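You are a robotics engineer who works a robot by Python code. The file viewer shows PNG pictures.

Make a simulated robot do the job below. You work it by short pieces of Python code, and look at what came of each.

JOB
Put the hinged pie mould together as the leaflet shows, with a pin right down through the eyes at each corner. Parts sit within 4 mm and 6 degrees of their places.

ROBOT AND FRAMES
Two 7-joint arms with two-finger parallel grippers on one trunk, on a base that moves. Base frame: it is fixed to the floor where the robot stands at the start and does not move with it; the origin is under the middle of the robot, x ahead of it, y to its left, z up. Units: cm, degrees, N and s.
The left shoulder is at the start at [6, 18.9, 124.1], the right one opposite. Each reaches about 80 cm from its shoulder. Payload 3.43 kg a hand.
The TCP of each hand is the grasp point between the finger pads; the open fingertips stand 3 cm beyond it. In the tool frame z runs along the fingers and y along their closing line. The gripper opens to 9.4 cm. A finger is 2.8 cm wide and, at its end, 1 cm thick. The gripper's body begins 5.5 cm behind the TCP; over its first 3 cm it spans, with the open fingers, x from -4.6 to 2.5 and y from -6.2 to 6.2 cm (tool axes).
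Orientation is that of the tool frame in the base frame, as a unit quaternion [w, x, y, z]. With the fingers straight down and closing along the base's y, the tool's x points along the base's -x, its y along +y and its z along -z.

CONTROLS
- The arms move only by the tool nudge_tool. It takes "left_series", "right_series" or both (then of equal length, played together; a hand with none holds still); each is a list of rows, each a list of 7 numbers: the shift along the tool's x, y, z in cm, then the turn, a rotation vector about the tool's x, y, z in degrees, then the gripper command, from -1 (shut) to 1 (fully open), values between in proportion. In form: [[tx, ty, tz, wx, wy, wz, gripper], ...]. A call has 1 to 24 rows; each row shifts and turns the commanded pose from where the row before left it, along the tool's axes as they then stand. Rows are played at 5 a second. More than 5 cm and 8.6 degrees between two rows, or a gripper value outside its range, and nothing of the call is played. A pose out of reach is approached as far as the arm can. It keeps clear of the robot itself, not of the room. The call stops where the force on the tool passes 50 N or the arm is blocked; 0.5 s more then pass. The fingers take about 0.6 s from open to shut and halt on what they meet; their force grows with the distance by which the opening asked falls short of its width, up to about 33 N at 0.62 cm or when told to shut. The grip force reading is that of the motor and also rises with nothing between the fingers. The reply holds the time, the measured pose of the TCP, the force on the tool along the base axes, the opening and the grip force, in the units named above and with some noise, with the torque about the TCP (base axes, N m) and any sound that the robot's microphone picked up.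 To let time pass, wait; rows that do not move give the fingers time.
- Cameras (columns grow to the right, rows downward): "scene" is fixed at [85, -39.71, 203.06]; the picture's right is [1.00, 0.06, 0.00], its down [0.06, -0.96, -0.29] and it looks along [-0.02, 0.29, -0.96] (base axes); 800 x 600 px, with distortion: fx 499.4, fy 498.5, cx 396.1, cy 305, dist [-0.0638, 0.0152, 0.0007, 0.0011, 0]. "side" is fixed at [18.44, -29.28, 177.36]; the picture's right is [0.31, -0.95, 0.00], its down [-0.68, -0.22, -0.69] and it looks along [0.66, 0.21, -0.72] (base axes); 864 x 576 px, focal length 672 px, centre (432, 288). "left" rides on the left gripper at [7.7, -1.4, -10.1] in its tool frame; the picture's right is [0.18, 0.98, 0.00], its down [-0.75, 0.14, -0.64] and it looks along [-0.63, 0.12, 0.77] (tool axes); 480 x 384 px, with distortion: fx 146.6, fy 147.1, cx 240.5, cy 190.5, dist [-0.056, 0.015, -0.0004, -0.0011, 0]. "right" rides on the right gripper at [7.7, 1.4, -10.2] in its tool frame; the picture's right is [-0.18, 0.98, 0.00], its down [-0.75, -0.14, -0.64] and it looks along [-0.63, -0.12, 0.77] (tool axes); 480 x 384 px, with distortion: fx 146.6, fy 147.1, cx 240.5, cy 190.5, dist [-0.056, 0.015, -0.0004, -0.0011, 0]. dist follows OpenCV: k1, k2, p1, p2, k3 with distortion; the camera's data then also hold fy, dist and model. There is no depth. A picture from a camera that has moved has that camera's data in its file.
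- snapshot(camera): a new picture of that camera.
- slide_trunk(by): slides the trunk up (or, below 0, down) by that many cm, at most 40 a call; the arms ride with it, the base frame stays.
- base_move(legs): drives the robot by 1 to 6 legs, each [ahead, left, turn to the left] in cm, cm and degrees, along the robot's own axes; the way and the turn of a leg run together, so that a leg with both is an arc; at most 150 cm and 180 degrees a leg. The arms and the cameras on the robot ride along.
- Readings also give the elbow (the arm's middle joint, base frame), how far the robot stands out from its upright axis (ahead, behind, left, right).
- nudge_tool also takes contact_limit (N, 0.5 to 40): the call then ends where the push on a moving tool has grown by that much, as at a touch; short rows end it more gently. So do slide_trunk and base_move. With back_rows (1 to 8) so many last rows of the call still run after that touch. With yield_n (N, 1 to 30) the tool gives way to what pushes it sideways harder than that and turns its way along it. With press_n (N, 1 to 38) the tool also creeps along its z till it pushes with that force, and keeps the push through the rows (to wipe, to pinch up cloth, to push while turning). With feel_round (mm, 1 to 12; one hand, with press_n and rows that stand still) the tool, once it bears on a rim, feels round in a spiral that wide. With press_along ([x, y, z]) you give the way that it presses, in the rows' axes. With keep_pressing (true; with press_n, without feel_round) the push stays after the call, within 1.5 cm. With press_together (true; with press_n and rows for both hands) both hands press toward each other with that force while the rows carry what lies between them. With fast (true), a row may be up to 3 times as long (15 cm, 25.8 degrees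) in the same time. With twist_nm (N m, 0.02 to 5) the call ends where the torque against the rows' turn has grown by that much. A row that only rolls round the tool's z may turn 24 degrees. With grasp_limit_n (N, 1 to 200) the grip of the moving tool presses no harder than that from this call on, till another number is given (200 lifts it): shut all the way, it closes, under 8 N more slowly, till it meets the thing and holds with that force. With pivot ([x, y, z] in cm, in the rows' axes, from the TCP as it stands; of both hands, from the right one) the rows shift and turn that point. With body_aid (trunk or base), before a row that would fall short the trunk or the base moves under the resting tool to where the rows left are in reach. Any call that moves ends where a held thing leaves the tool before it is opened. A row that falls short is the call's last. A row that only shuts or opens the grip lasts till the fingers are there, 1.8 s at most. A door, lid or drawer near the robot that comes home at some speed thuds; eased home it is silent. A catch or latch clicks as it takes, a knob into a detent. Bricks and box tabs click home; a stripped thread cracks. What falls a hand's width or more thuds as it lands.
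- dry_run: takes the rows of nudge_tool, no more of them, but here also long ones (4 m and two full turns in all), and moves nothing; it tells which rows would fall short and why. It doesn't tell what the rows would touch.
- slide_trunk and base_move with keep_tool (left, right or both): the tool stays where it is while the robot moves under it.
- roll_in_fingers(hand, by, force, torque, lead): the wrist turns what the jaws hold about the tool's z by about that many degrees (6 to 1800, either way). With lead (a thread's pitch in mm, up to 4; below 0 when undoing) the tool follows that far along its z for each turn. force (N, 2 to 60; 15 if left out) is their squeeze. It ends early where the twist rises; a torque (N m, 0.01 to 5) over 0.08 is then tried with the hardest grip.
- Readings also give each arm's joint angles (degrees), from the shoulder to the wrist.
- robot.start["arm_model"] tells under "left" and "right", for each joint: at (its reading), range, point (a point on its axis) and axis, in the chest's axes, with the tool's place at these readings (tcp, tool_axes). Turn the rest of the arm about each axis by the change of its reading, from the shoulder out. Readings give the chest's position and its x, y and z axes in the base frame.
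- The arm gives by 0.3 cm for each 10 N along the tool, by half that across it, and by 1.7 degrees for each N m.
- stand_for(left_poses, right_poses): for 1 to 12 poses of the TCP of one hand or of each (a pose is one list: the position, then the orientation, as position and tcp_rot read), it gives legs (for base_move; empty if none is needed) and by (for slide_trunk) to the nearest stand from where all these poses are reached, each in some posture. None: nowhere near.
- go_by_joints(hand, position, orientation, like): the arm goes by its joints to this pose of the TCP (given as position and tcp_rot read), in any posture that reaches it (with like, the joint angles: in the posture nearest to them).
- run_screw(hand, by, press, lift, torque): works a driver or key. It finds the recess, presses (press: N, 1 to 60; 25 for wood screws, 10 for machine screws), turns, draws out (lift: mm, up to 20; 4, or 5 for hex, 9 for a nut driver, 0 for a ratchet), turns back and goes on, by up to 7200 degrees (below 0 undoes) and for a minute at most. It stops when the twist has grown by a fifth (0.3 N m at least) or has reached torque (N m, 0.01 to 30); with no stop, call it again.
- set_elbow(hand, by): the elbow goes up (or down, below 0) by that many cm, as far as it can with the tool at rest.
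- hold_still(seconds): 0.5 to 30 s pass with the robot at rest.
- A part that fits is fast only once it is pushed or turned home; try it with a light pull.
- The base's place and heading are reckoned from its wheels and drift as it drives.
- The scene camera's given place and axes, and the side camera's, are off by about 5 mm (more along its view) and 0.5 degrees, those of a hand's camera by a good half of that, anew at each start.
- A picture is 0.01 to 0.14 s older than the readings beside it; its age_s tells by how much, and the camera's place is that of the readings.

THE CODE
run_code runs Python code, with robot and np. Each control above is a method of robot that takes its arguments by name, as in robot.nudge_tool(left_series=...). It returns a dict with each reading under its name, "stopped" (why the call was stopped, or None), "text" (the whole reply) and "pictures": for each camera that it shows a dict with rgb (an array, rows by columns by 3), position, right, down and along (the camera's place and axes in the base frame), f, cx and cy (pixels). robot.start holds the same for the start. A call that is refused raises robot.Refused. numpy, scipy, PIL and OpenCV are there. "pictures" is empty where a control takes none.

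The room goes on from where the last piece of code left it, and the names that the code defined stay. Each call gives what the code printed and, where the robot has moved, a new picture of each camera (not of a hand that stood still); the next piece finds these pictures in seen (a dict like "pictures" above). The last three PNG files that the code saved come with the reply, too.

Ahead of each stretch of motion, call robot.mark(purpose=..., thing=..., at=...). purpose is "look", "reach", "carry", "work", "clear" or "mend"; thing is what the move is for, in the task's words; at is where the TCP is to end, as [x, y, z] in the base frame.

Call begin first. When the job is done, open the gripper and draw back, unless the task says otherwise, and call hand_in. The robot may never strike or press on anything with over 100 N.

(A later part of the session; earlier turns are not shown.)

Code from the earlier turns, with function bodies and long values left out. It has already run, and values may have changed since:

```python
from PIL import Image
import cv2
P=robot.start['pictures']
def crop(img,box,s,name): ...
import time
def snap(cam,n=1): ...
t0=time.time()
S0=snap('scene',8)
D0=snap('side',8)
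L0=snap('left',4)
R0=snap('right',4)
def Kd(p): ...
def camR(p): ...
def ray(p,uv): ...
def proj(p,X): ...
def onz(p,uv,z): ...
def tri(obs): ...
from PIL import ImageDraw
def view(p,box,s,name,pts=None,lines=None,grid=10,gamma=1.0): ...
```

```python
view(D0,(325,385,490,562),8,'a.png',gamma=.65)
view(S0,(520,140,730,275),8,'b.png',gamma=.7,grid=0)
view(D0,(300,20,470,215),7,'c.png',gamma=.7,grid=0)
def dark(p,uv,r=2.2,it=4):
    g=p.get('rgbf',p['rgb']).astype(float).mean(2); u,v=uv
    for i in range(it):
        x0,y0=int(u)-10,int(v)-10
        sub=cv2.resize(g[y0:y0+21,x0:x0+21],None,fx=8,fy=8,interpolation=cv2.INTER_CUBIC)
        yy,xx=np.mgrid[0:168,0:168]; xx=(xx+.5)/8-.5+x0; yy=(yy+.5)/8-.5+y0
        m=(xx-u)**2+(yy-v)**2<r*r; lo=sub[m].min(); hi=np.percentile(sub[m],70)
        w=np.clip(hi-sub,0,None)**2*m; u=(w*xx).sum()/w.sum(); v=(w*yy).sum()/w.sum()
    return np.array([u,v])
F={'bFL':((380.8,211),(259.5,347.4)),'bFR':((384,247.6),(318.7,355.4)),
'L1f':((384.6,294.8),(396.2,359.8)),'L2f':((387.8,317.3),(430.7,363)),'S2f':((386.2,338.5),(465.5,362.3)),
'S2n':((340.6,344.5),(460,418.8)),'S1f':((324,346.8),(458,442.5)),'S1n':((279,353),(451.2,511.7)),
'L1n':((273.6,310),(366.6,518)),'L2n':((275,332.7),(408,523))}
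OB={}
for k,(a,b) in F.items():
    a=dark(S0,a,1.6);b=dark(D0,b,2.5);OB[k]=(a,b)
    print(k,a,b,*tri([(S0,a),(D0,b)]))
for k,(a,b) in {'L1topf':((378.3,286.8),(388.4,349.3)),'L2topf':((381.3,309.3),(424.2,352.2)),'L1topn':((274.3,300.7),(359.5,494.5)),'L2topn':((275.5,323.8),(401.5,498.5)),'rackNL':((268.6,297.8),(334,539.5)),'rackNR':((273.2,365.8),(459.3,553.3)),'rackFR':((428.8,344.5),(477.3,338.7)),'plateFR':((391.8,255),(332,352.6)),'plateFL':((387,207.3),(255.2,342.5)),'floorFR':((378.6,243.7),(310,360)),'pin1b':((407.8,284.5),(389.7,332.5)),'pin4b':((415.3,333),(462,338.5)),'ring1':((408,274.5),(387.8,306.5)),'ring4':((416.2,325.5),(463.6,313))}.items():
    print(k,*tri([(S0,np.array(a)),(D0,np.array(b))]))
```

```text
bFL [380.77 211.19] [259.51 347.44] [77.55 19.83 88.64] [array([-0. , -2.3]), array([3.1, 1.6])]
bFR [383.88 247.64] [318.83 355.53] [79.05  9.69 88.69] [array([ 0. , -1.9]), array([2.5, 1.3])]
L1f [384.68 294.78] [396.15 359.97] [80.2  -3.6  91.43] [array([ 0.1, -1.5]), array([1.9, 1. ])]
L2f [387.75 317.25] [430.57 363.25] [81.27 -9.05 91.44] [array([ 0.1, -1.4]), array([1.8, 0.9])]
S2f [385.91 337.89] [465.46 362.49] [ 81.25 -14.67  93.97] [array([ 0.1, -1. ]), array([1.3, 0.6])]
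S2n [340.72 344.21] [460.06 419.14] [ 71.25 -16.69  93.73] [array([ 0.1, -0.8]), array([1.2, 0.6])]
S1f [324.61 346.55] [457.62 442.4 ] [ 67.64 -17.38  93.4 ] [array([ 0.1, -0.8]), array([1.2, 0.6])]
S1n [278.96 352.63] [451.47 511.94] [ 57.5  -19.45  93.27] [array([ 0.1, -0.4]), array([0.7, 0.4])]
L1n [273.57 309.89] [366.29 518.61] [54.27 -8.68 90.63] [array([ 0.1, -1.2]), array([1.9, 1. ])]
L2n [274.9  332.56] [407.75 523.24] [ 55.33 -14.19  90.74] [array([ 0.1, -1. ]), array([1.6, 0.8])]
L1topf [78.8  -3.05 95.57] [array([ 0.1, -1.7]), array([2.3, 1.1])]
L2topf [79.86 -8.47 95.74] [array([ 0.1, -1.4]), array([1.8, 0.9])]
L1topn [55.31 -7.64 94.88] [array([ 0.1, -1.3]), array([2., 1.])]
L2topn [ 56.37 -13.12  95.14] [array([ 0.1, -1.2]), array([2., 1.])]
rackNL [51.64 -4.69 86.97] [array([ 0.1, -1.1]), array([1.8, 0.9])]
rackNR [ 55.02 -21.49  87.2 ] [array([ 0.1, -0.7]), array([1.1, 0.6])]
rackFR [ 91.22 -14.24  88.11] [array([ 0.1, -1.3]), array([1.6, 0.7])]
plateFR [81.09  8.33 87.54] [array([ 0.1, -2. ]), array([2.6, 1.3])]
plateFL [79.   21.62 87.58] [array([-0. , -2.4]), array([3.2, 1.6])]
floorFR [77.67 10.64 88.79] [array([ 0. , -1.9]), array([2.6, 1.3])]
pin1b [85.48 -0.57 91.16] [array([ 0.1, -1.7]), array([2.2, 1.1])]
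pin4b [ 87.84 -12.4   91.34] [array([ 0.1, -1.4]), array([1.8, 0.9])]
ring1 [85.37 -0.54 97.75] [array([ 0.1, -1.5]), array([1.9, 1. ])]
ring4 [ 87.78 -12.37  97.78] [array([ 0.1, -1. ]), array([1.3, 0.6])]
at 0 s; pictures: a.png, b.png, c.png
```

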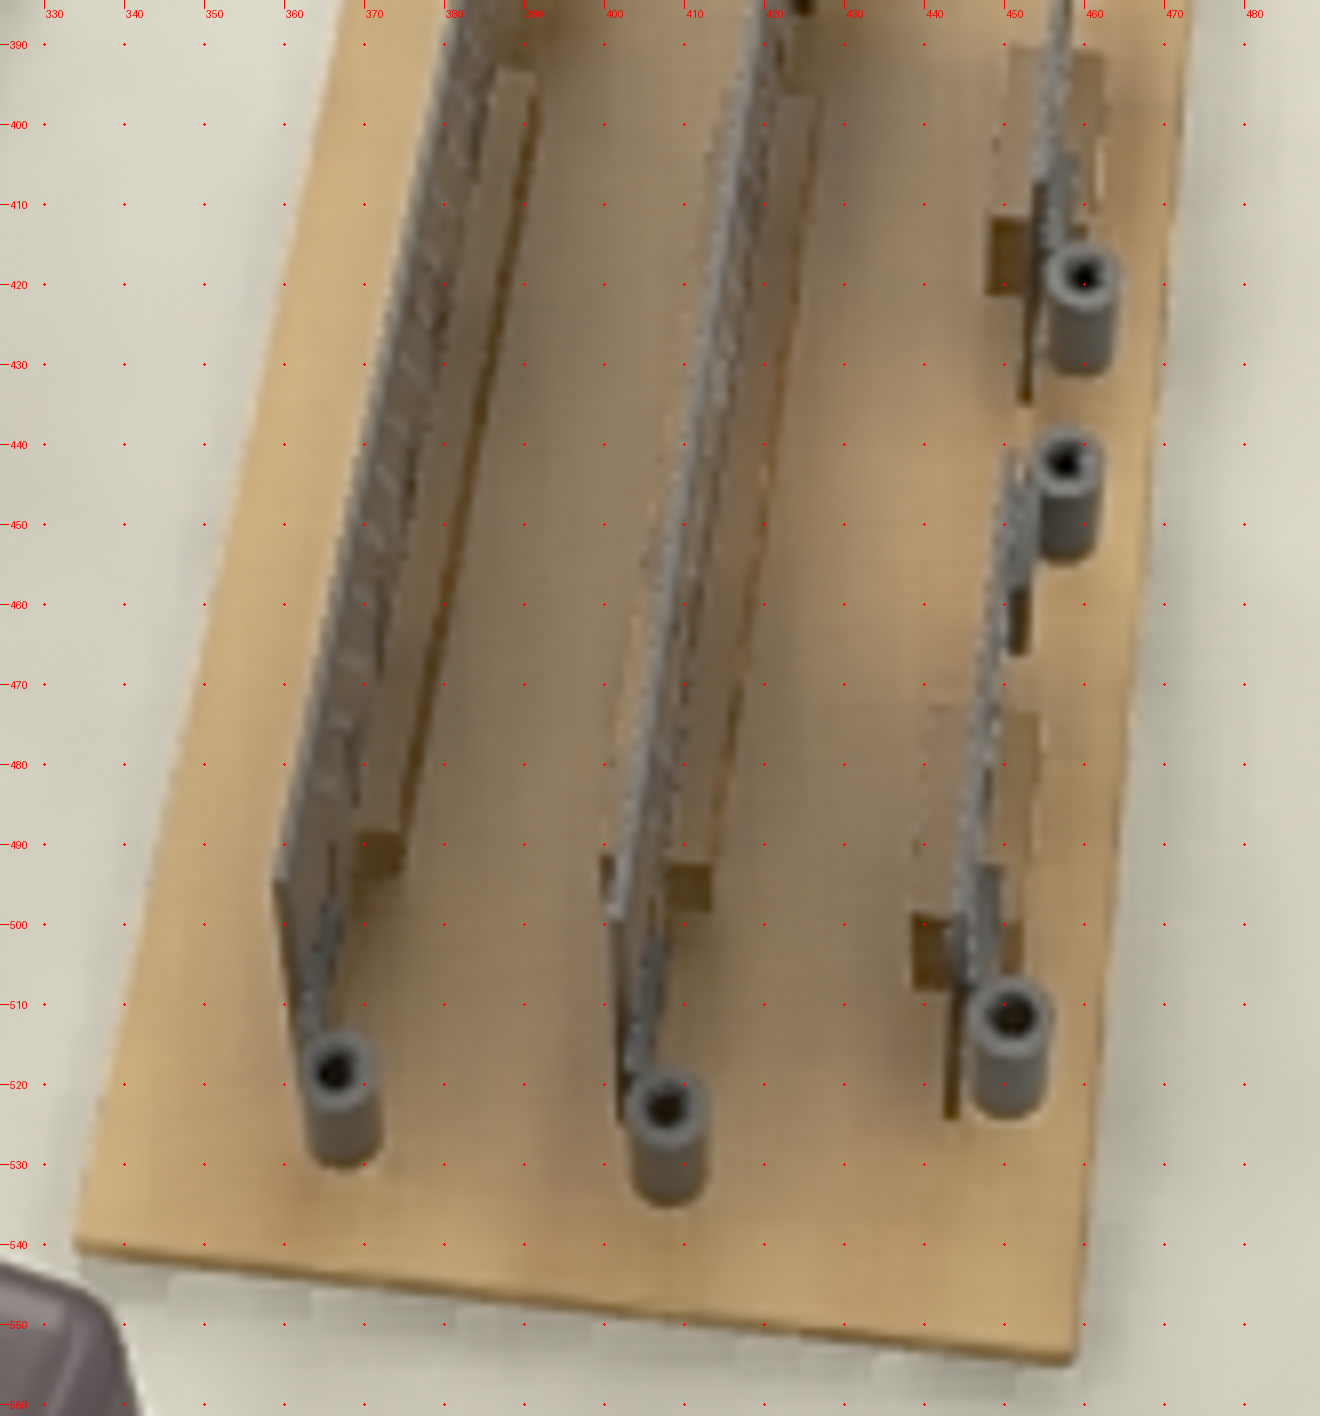

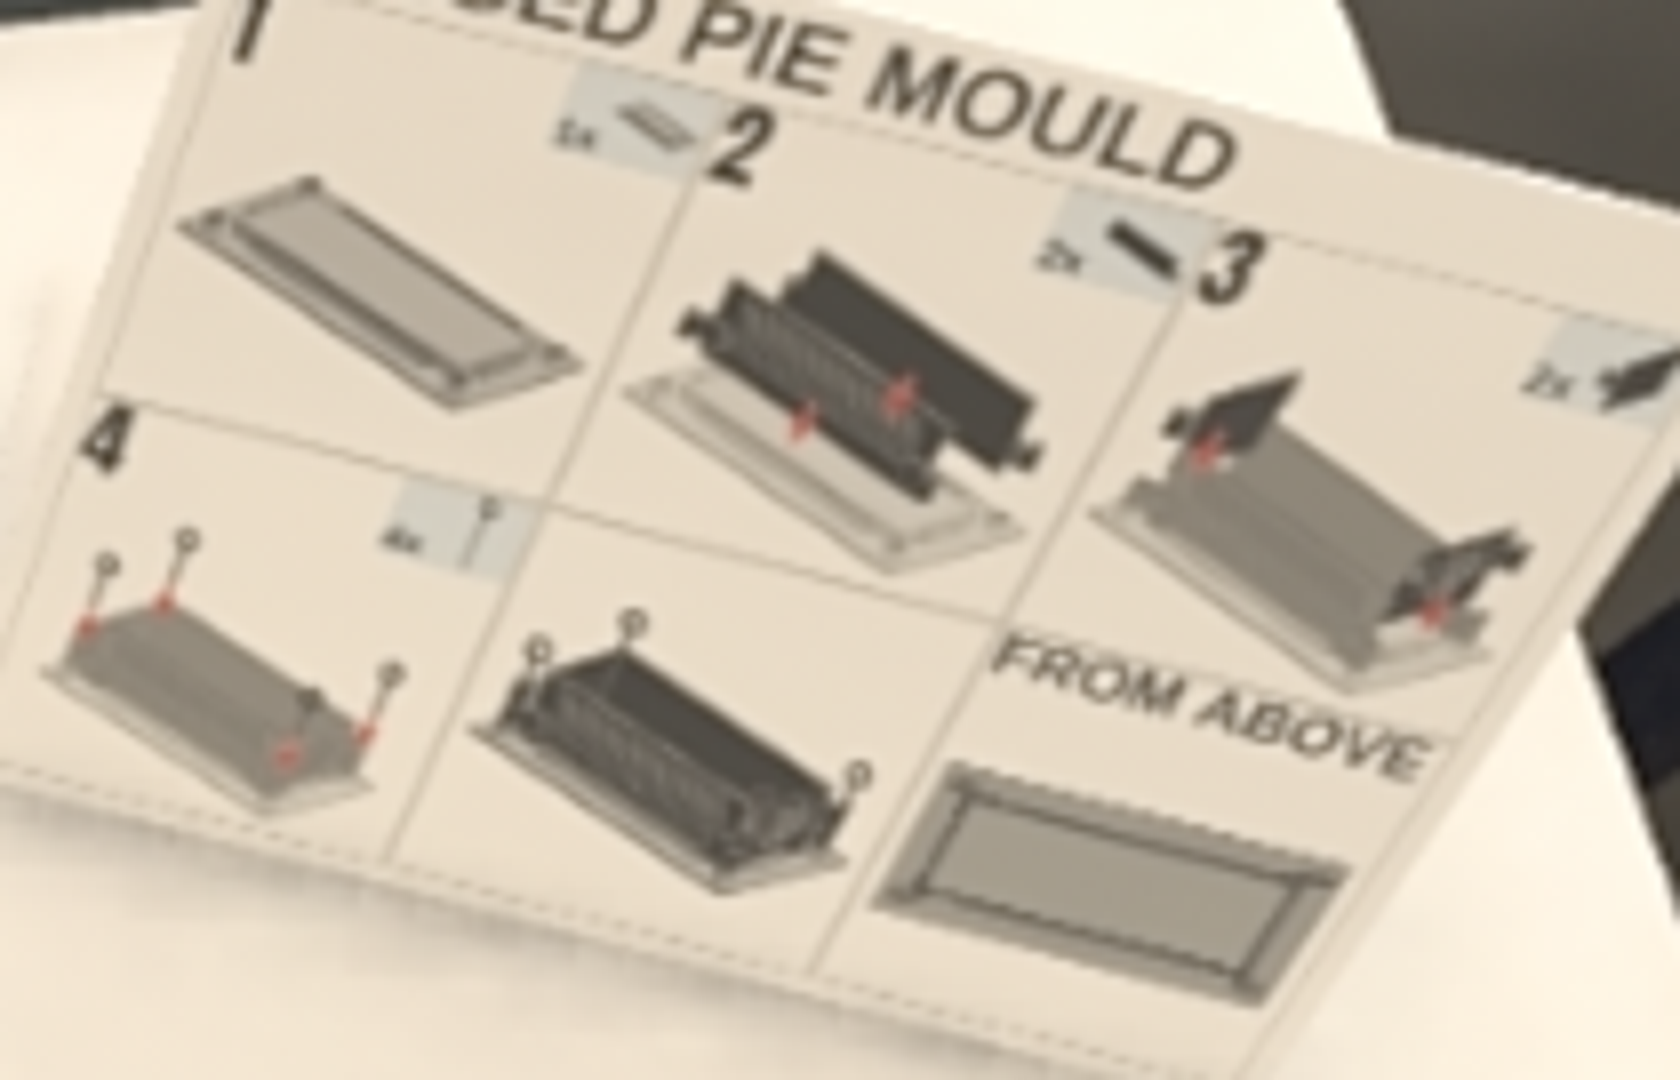

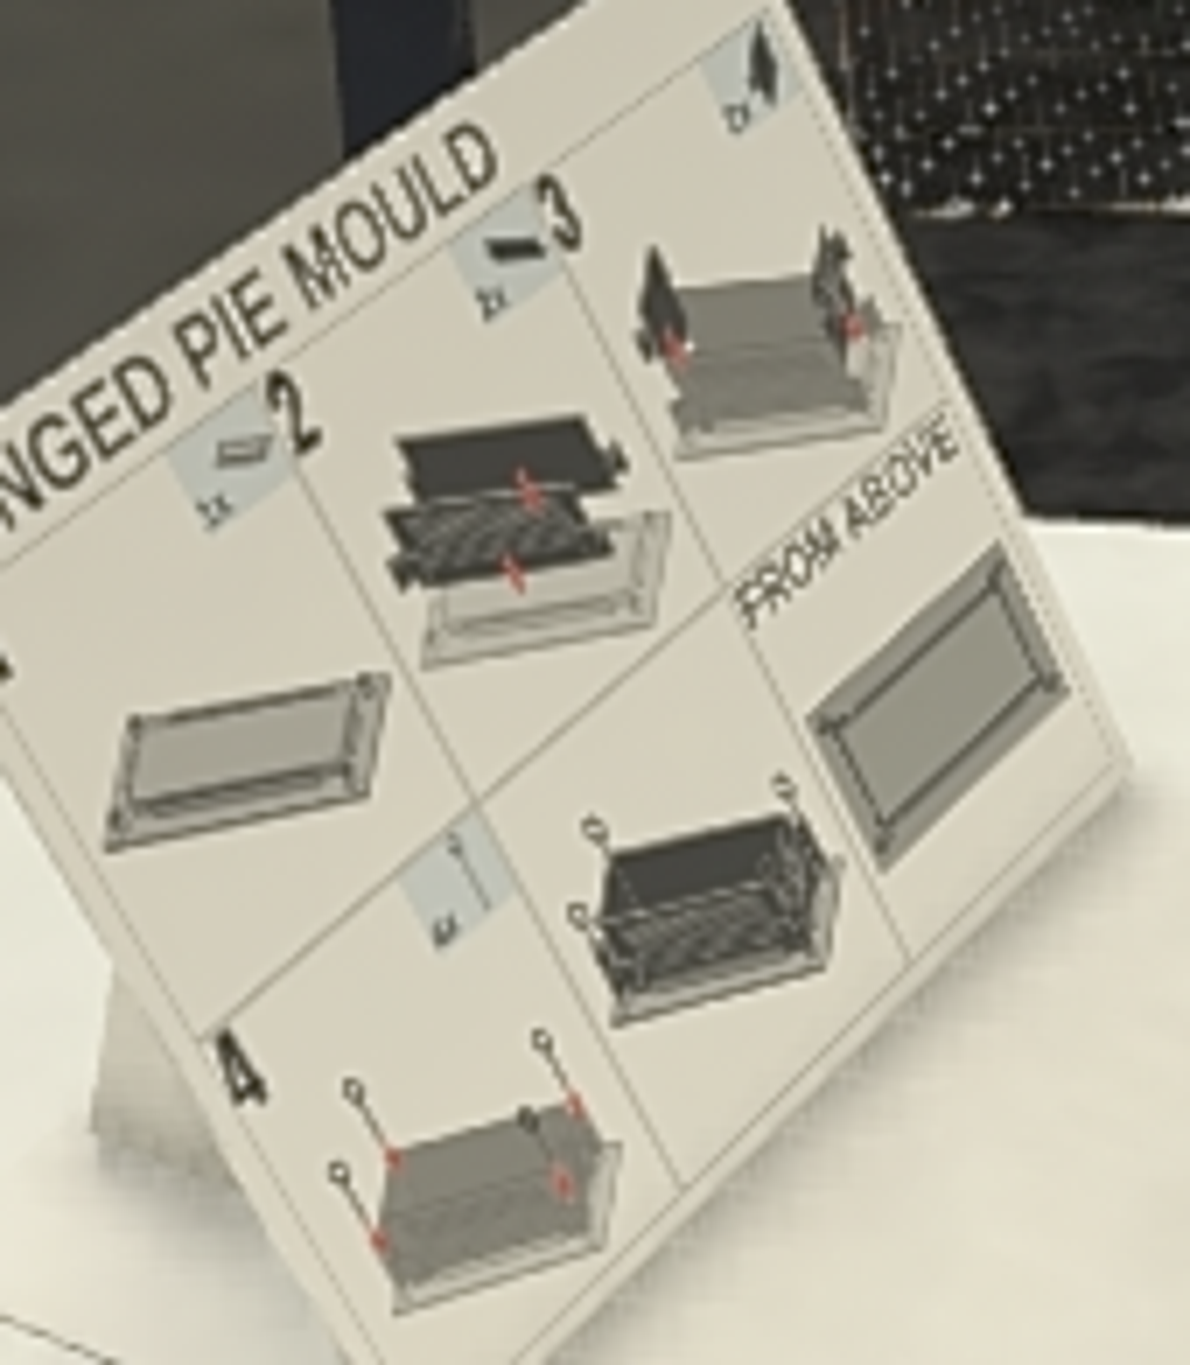

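```python
view(L0,(60,0,300,220),6,'a.png',gamma=.6)
view(R0,(180,0,410,220),6,'b.png',gamma=.6)
view(S0,(0,120,400,450),4,'c.png',gamma=.5,grid=20)
from scipy.spatial.transform import Rotation as Rot
def Rz(a): return Rot.from_euler('z',a,degrees=True).as_matrix()
RD=np.diag([-1.,1,-1])
def Rt(yaw): return Rz(yaw)@RD
def q_of(R): q=Rot.from_matrix(R).as_quat(); return [q[3],q[0],q[1],q[2]]
def R_of(q): return Rot.from_quat([q[1],q[2],q[3],q[0]]).as_matrix()
for uv in [(277.8,219.7),(278.3,256.6)]: print(onz(S0,dark(S0,uv,1.6),88.3))
poses=[[87.8,-12.4,99]+q_of(Rt(101)),[87.8,-12.4,112]+q_of(Rt(101)),[77.5,19.8,110]+q_of(Rt(8)),[77.5,19.8,97]+q_of(Rt(8)),[53,6,97]+q_of(Rt(8)),[62,-18,96]+q_of(Rt(11))]
print(robot.stand_for(right_poses=poses))
print(robot.stand_for(left_poses=poses))
```

```text
[51.57 15.48 88.3 ]
[53.02  5.44 88.3 ]
{'stopped': None, 'text': 'legs: [[22.5, -15.0, 0.0], [0.0, 0.0, 90.0]]\nby: 0.0', 'legs': [[22.5, -15.0, 0.0], [0.0, 0.0, 90.0]], 'by': 0.0, 'pictures': {}}
{'stopped': None, 'text': 'legs: [[22.5, -22.5, 0.0], [0.0, 0.0, -60.0]]\nby: 10.0', 'legs': [[22.5, -22.5, 0.0], [0.0, 0.0, -60.0]], 'by': 10.0, 'pictures': {}}
at 0 s; pictures: scene, side, a.png, b.png, c.png
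```

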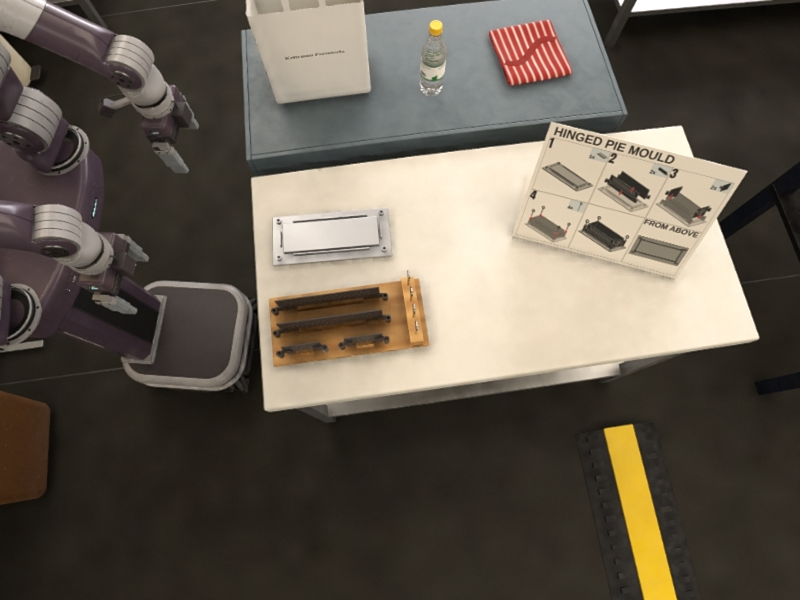

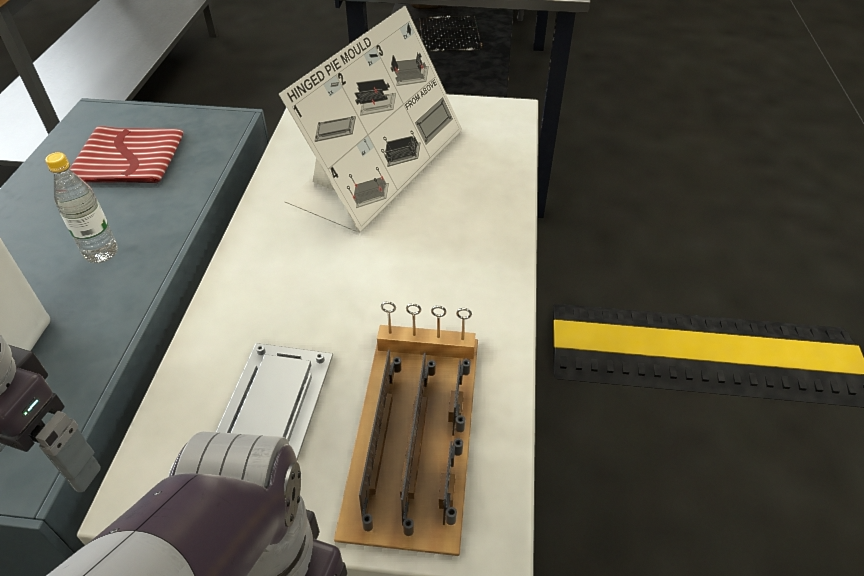

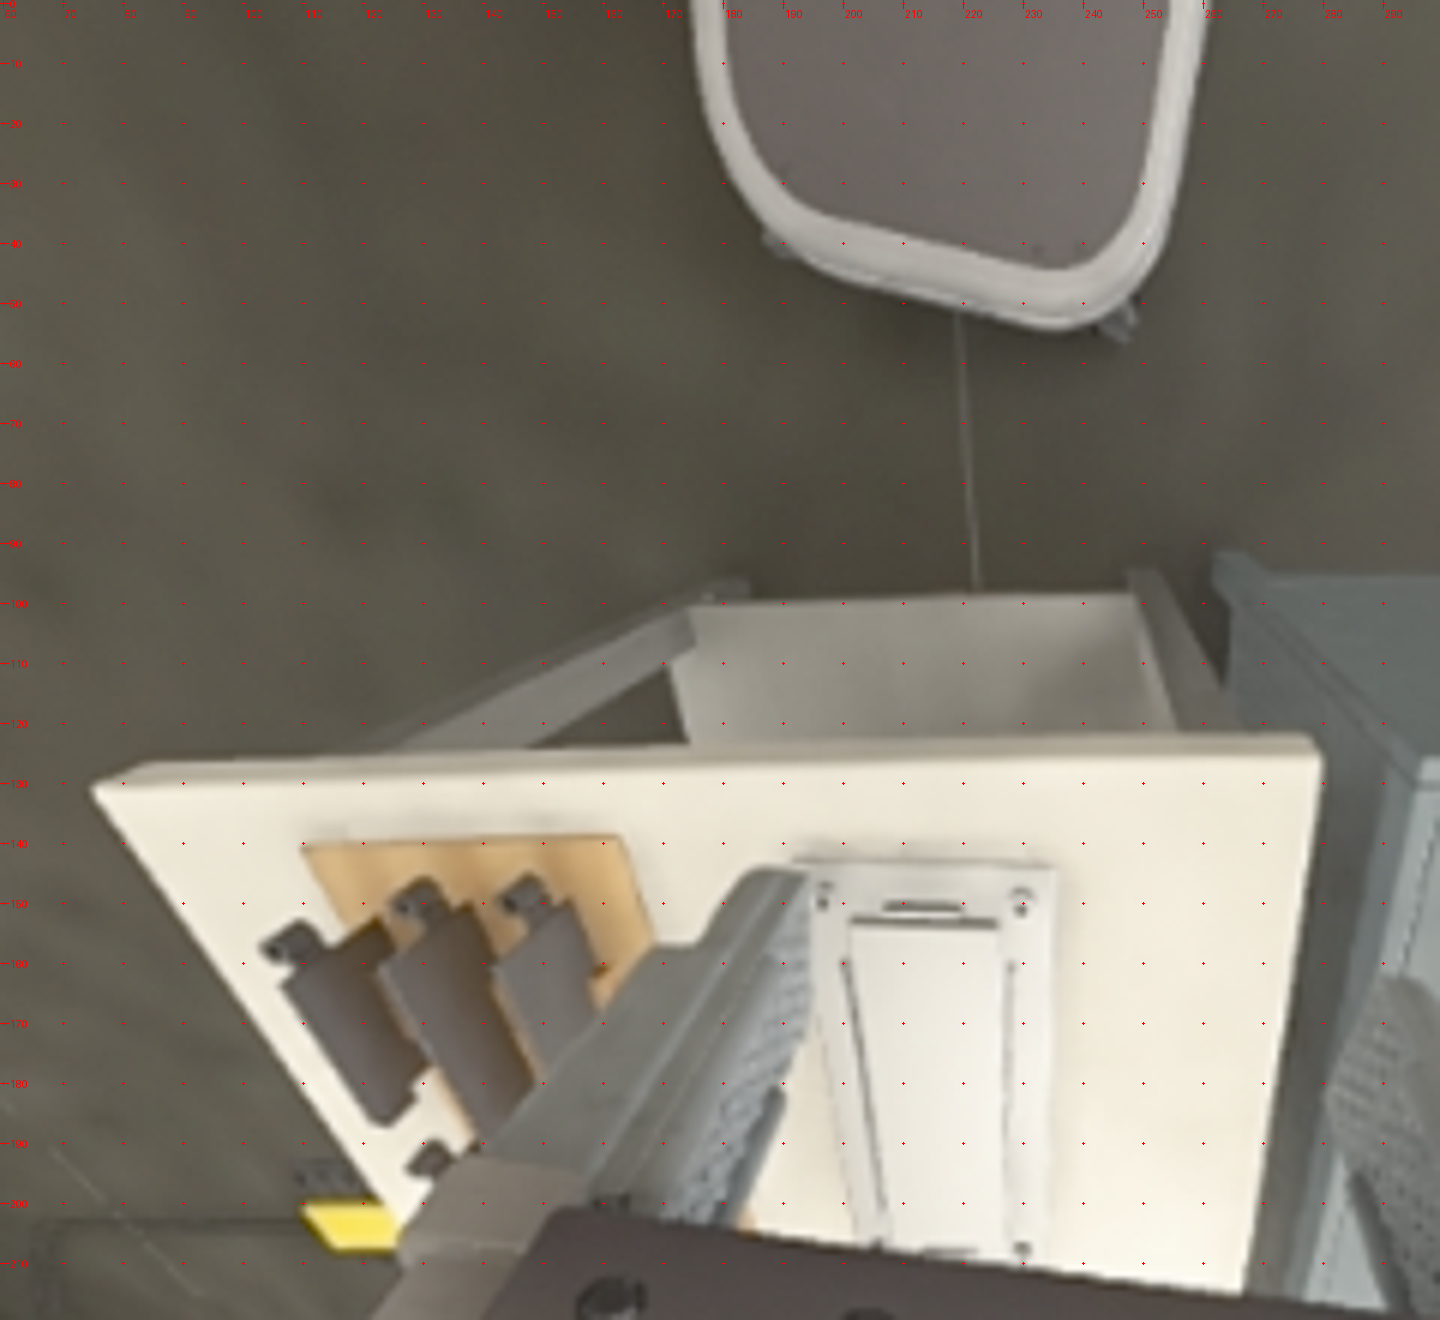

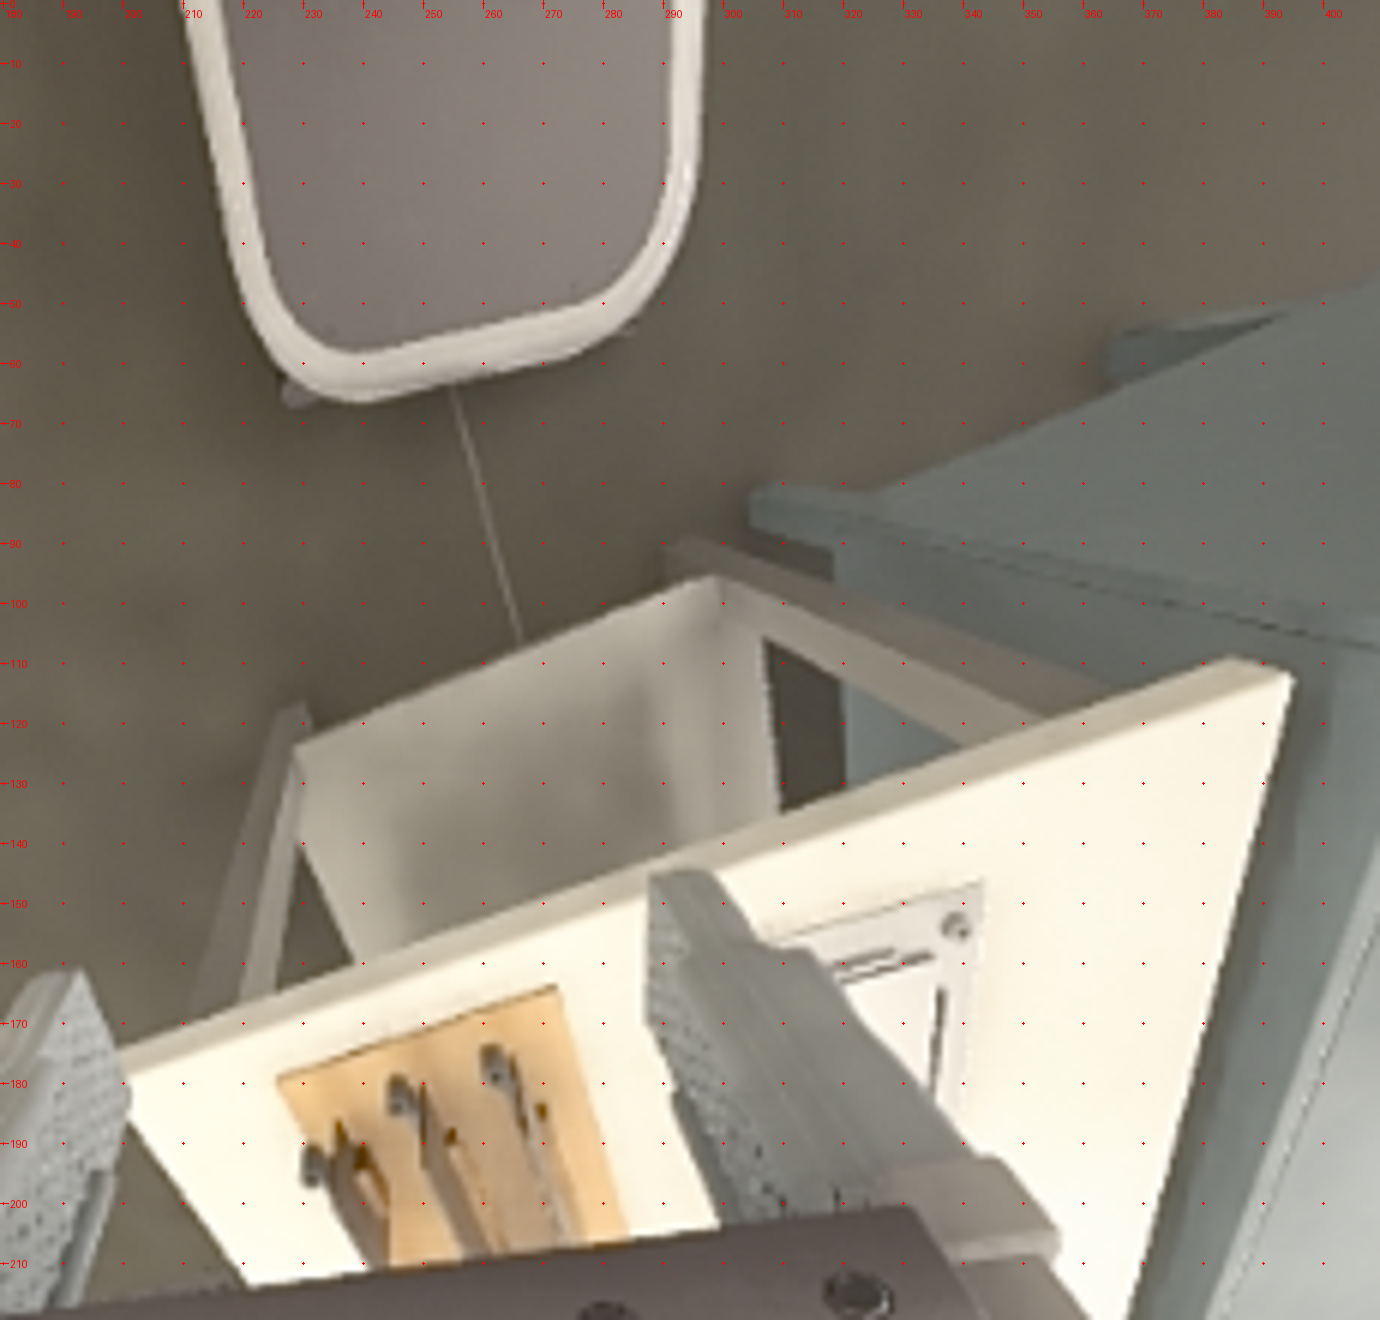

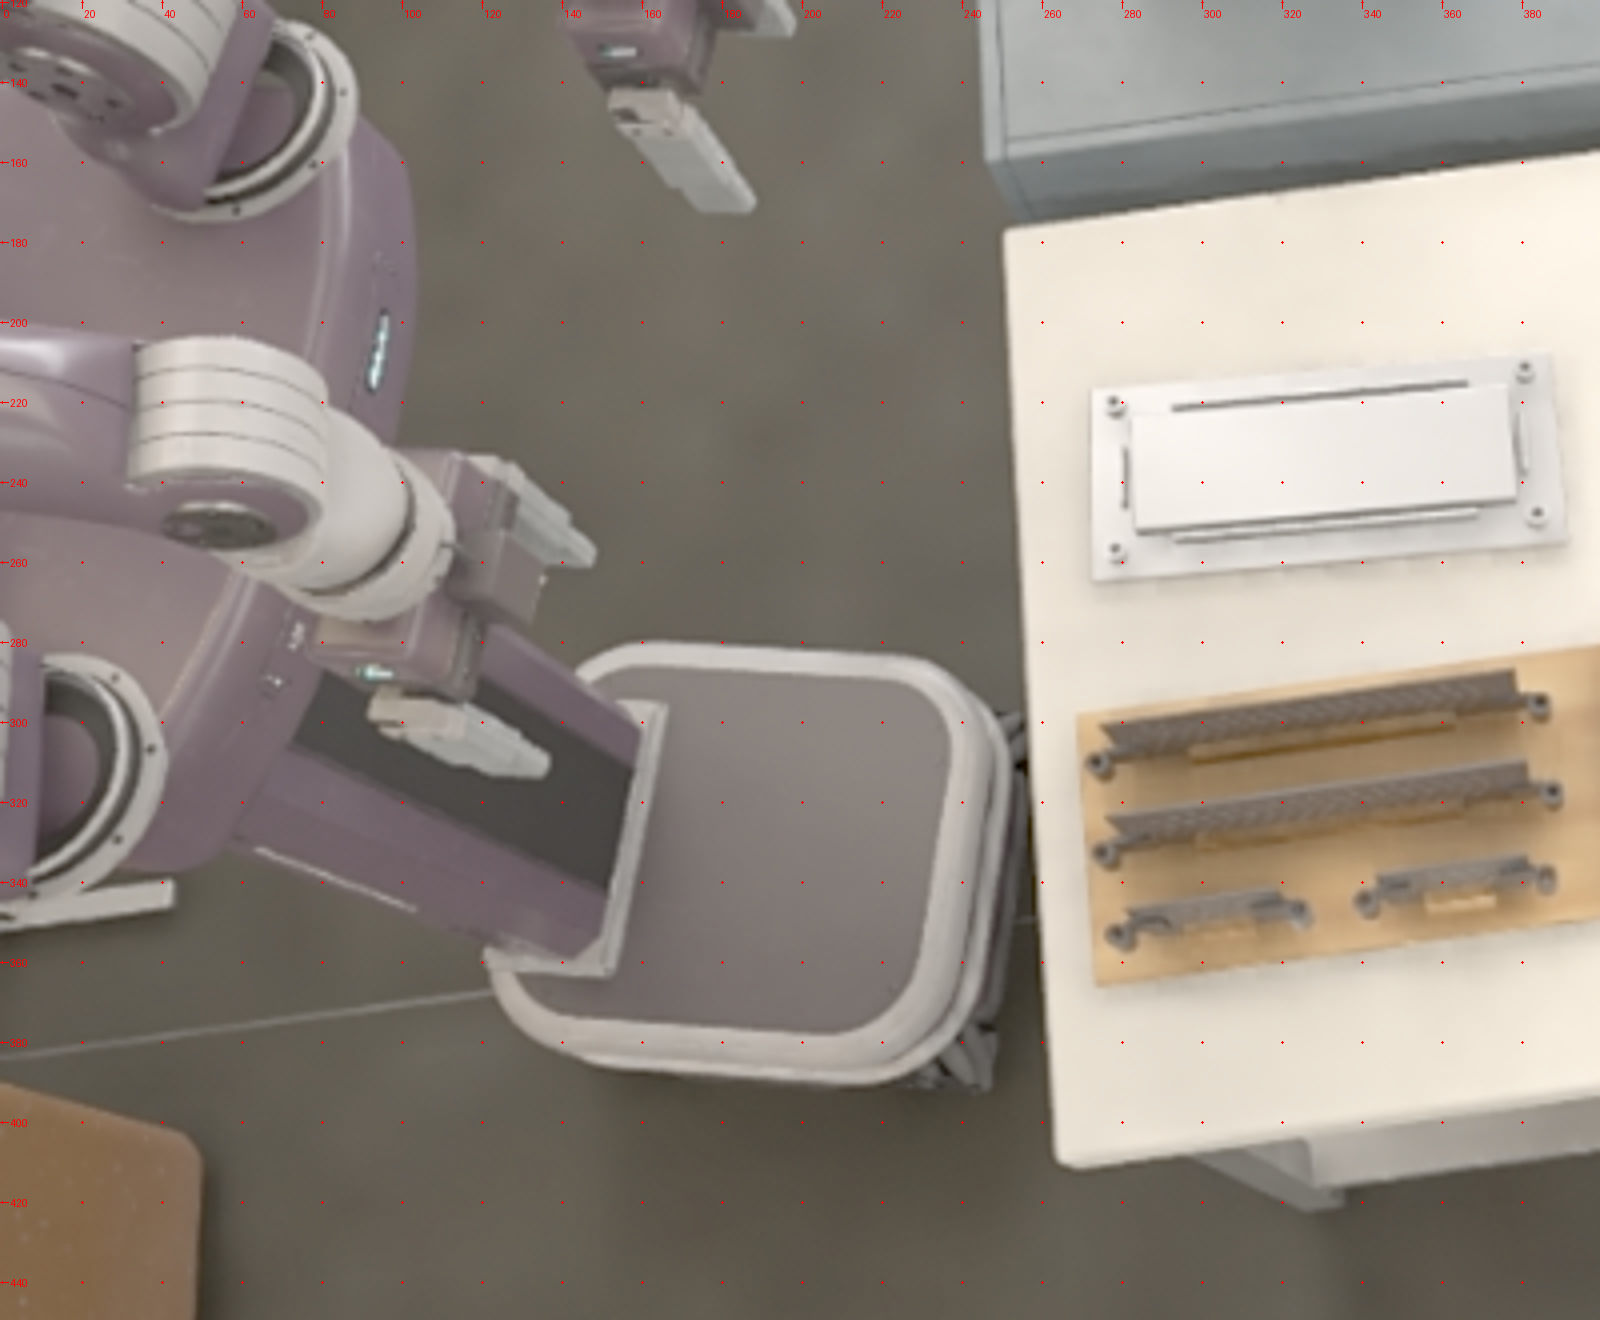

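```python
A=np.array
print('table NR',tri([(S0,A((263.5,410))),(L0,A((74.8,130.8))),(R0,A((198,179)))]))
print('table NL',tri([(S0,A((250.5,177))),(L0,A((279.8,125.6))),(R0,A((395.3,112.5))),(D0,A((77,538)))]))
print('legR',onz(L0,[(177,96),(184.5,96)],0),onz(R0,[(226,118),(230.5,116)],0),onz(S0,(325,422),0))
print('legL',onz(L0,[(247,94.5),(252.5,94)],0),onz(R0,[(290,90.5),(295,88.5)],0))
print('shelfR',tri([(L0,A((174.5,100.3))),(R0,A((228.5,124)))]),'shelfL',tri([(L0,A((248.3,98.5))),(R0,A((298,95.2)))]))
print('cab leg',onz(L0,[(261.5,91.5),(266.5,91.5)],0),'cab top',tri([(S0,A((246,158))),(L0,A((296.5,126)))]))
print('wheel',tri([(S0,A((246,391))),(R0,A((227.5,66.5))),(L0,A((188,41.5)))]),tri([(S0,A((254,298))),(L0,A((247,56)))]))
print('base top',onz(R0,[(240,66.5),(255,63.5),(275,59),(285,54),(295,38),(226,60),(217,42)],35),onz(S0,[(245,330),(190,385),(200,282)],35))
print('bag',tri([(S0,A((277,103))),(L0,A((344,158)))]),tri([(S0,A((370,92))),(D0,A((50,319)))]))
print(L0['position'],R0['position'],L0['right'],L0['along'])
AM=robot.start['arm_model']
def fk(side,q):
    m=AM[side];R=np.eye(3);t=np.zeros(3);pts=[]
    for i in range(7):
        p=A(m['point'][i]);a=A(m['axis'][i]);a=a/np.linalg.norm(a)
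        pts.append(R@p+t)
        Ri=Rot.from_rotvec(a*np.radians(q[i]-m['at'][i])).as_matrix()
        t=t+R@(p-Ri@p);R=R@Ri
    return R@A(m['tcp'])+t,R@A(m['tool_axes']).T,A(pts)
for q in [[0,90,0,2,0,55,0],[0,90,10,20,0,55,0],[0,70,20,30,0,55,0],[0,60,20,40,0,55,0],[0,100,0,20,0,55,0],[0,90,0,2,0,-55,0]]:
    t,R,pts=fk('right',q);print(q,t,R[:,2],pts[3],pts[5])
```

```text
table NR (array([ 53.24, -32.18,  86.12]), [array([-2.4,  1. ]), array([3. , 0.4]), array([-0.3,  1.2])])
table NL (array([41.19, 29.71, 85.8 ]), [array([-1.6, -2.5]), array([0.3, 1.6]), array([-3.1,  0.3]), array([1.6, 1.5])])
legR [[ 53.83 -30.16   0.  ]
 [ 52.85 -24.39   0.  ]] [[ 53.21 -28.29   0.  ]
 [ 52.4  -24.3    0.  ]] [ 55.98 -29.28   0.  ]
legL [[43.33 23.04  0.  ]
 [42.21 27.11  0.  ]] [[42.9  23.62  0.  ]
 [42.23 27.31  0.  ]]
shelfR (array([ 52.85, -24.69,  21.08]), [array([ 0., -0.]), array([0., 0.])]) shelfL (array([43.34, 23.09, 21.29]), [array([-0. ,  0.1]), array([ 0. , -0.1])])
cab leg [[39.31 33.46  0.  ]
 [38.57 37.21  0.  ]] cab top (array([39.79, 34.32, 86.39]), [array([-0.1,  0.3]), array([0.2, 0.2])])
wheel (array([ 21.53, -19.59,   0.53]), [array([-3.1,  1. ]), array([-0.4,  1.4]), array([1.7, 1.3])]) (array([21.91, 18.53,  5.93]), [array([-0.9,  0.6]), array([0.4, 0.8])])
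base top [[ 23.12 -10.69  35.  ]
 [ 23.3   -3.09  35.  ]
 [ 23.31   6.86  35.  ]
 [ 22.27  11.76  35.  ]
 [ 17.42  16.38  35.  ]
 [ 19.34 -17.02  35.  ]
 [ 12.23 -19.57  35.  ]] [[ 29.99  -1.62  35.  ]
 [ 13.83 -21.88  35.  ]
 [ 10.96  15.07  35.  ]]
bag (array([45.87, 53.08, 87.42]), [array([-0.4, -3.3]), array([-2.7, -0.9])]) (array([71.82, 57.09, 88.78]), [array([-0.5, -3.6]), array([5.4, 2.6])])
[ 30.2   15.41 131.66] [ 25.06 -10.82 129.84] [-0.18  0.98  0.  ] [ 0.63  0.12 -0.77]
[0, 90, 0, 2, 0, 55, 0] [ 75.98 -18.9  -18.05] [ 0.55  0.   -0.84] [ 37.66 -18.89  -3.41] [ 64.8  -18.9   -0.87]
[0, 90, 10, 20, 0, 55, 0] [ 63.78 -18.9  -37.03] [ 0.09  0.   -1.  ] [ 36.82 -18.89  -6.11] [ 61.98 -18.9  -16.61]
[0, 70, 20, 30, 0, 55, 0] [ 63.66 -18.9  -28.9 ] [ 0.09  0.   -1.  ] [ 36.7  -18.89   2.03] [ 61.86 -18.9   -8.48]
[0, 60, 20, 40, 0, 55, 0] [ 62.85 -18.9  -23.58] [ 0.09  0.   -1.  ] [ 35.88 -18.89   7.34] [ 61.04 -18.9   -3.16]
[0, 100, 0, 20, 0, 55, 0] [ 63.54 -18.9  -39.79] [ 0.09  0.   -1.  ] [ 36.58 -18.89  -8.87] [ 61.74 -18.9  -19.37]
[0, 90, 0, 2, 0, -55, 0] [ 77.12 -18.9   15.52] [ 0.6 -0.   0.8] [ 37.66 -18.89  -3.41] [ 64.8  -18.9   -0.87]
at 0 s; pictures: none, as the robot has not moved
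```

```python
from scipy.optimize import least_squares
def reach(r,dz,marg=3):
    lo=A([-18,-26,2,-115])+marg;hi=A([155,95,147,55])-marg;best=None
    def f(x):
        t,R,_=fk('right',[0,x[0],x[1],x[2],0,x[3],0]);return [t[0]-5.9-r,t[2]-dz,(sum(x)-180)]
    s=least_squares(f,[40,10,90,40],bounds=(lo,hi));return s.cost<1e-3,s.x
for sz in [124,130,134,138]:
    for z in [94,100,108,114]:
        ok=[r for r in [16,18,20,22,24,48,50,51,52,53,54,55,56] if reach(r,z-sz)[0]]
        print(sz,z,min(ok),max(ok))
# rectified leaflet
src=A([(551.5,121.5),(747.5,170.5),(675,278),(512,236)],np.float32)
H=cv2.getPerspectiveTransform(src,A([(0,0),(1680,0),(1680,1188),(0,1188)],np.float32))
Image.fromarray(cv2.warpPerspective((255*(S0['rgbf']/255)**.8).astype(np.uint8),H,(1680,1188),flags=cv2.INTER_LANCZOS4)).save('a.png')
for z in [0,45,65,75]: print(z,onz(S0,[(50,405),(46,495)],z))
```

```text
124 94 16 55
124 100 16 53
124 108 16 48
124 114 18 24
130 94 16 55
130 100 16 55
130 108 16 53
130 114 16 48
134 94 16 55
134 100 16 55
134 108 16 54
134 114 16 52
138 94 16 54
138 100 16 55
138 108 16 55
138 114 16 53
0 [[-58.86 -30.44   0.  ]
 [-51.96 -65.25   0.  ]]
45 [[-26.98 -32.49  45.  ]
 [-21.61 -59.59  45.  ]]
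65 [[-12.81 -33.4   65.  ]
 [ -8.12 -57.08  65.  ]]
75 [[ -5.73 -33.86  75.  ]
 [ -1.38 -55.82  75.  ]]
at 0 s; pictures: a.png
```

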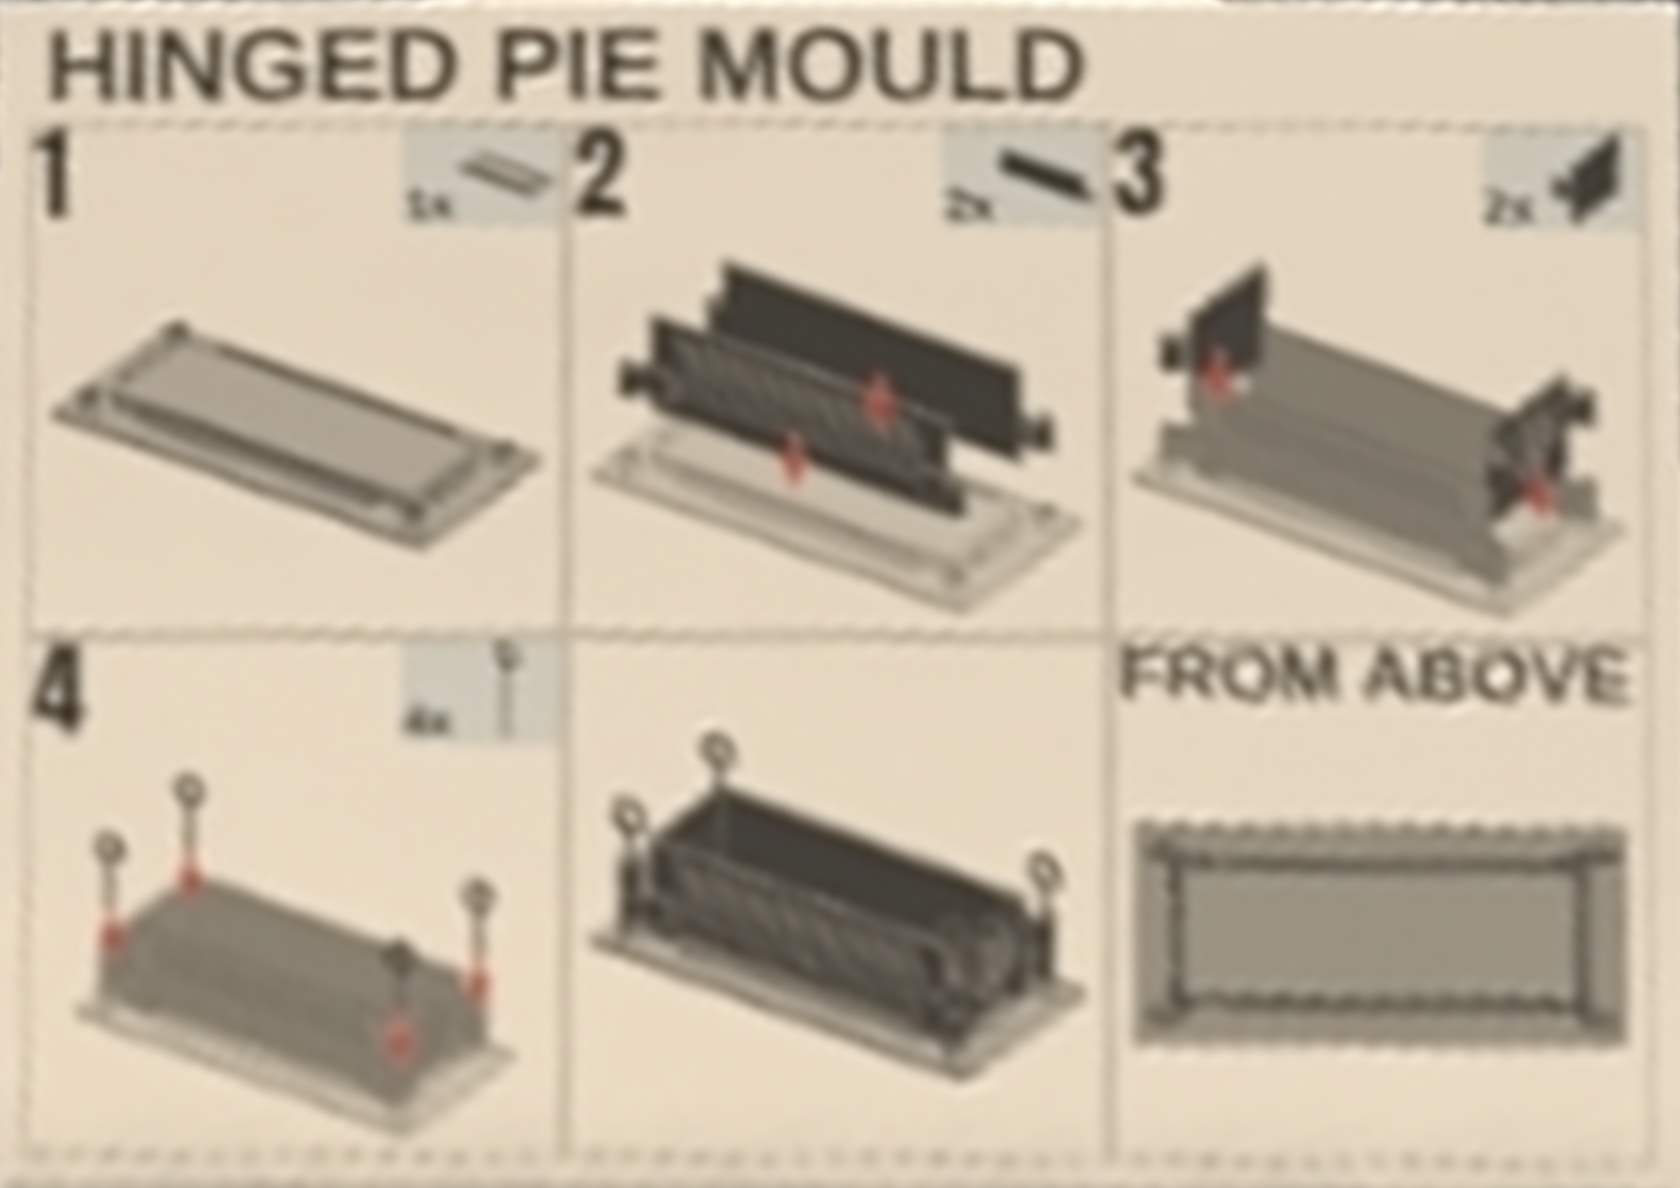

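```python
th=70.;d=A([16.7,-7.2,0]);leg=(np.radians(th/2)/np.sin(np.radians(th/2)))*(Rz(-th/2)@d)
print(leg)
robot.mark(purpose='reach',thing='first long wall of the pie mould',at=[39.4,19.4,128.7])
r=robot.base_move(legs=[[float(leg[0]),float(leg[1]),th]]);print(r['text'])
if not r['stopped']:
    r=robot.slide_trunk(by=9);print(r['text'])
last=r
```

```text
[ 10.17 -16.48   0.  ]
t: 3.3
left_position: [14.17, 34.23, 121.47]
left_tcp_rot: [0.0, -0.571, 0.821, 0.0]
left_ft_force: [0.9, 0.2, 0.0]
left_wrist_torque: [0.02, -0.03, 0.04]
left_opening: 9.4
left_grip_force: 0.0
left_joint angles: [-3.9, 6.2, 3.4, 115.8, 0.0, 54.7, 3.9]
left_elbow: [4.0, 12.16, 155.0]
right_position: [39.43, 19.28, 119.64]
right_tcp_rot: [-0.001, -0.572, 0.82, 0.0]
right_ft_force: [-0.2, -0.1, 0.1]
right_wrist_torque: [0.0, 0.02, 0.03]
right_opening: 9.4
right_grip_force: 0.1
right_joint angles: [-13.9, -3.0, 10.6, 122.9, 0.0, 49.5, 13.9]
right_elbow: [36.87, -3.47, 155.13]
trunk travel left (down, up): [-81.3, 17.7]
robot x, y, heading: [16.47, -6.97, 69.7]
stands out: [42.6, 26.5, 25.9, 26.8]
chest position: [16.71, -6.94, 123.95]
chest axes: [[0.3471, 0.9378, -0.0017], [-0.9378, 0.3471, 0.0002], [0.0008, 0.0015, 1.0]]
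t: 4.9
left_position: [14.09, 34.02, 130.45]
left_tcp_rot: [-0.001, -0.57, 0.821, 0.0]
left_ft_force: [0.4, 0.0, -0.1]
left_wrist_torque: [0.01, 0.0, 0.0]
left_opening: 9.4
left_grip_force: 0.1
left_joint angles: [-3.9, 6.5, 3.0, 116.0, 0.0, 54.6, 3.9]
left_elbow: [4.11, 12.17, 163.96]
right_position: [39.51, 19.33, 128.6]
right_tcp_rot: [-0.001, -0.571, 0.821, -0.001]
right_ft_force: [0.4, 0.2, -0.2]
right_wrist_torque: [0.01, 0.02, 0.01]
right_opening: 9.4
right_grip_force: 0.1
right_joint angles: [-13.9, -3.1, 10.8, 122.9, 0.0, 49.4, 13.8]
right_elbow: [36.44, -3.65, 164.21]
trunk travel left (down, up): [-90.3, 8.7]
robot x, y, heading: [16.45, -6.97, 69.6]
stands out: [42.5, 26.5, 25.9, 26.8]
chest position: [16.47, -7.03, 133.03]
chest axes: [[0.3483, 0.9374, -0.0011], [-0.9374, 0.3483, -0.0001], [0.0003, 0.0011, 1.0]]
at 5 s; pictures: scene, right, left, side
```

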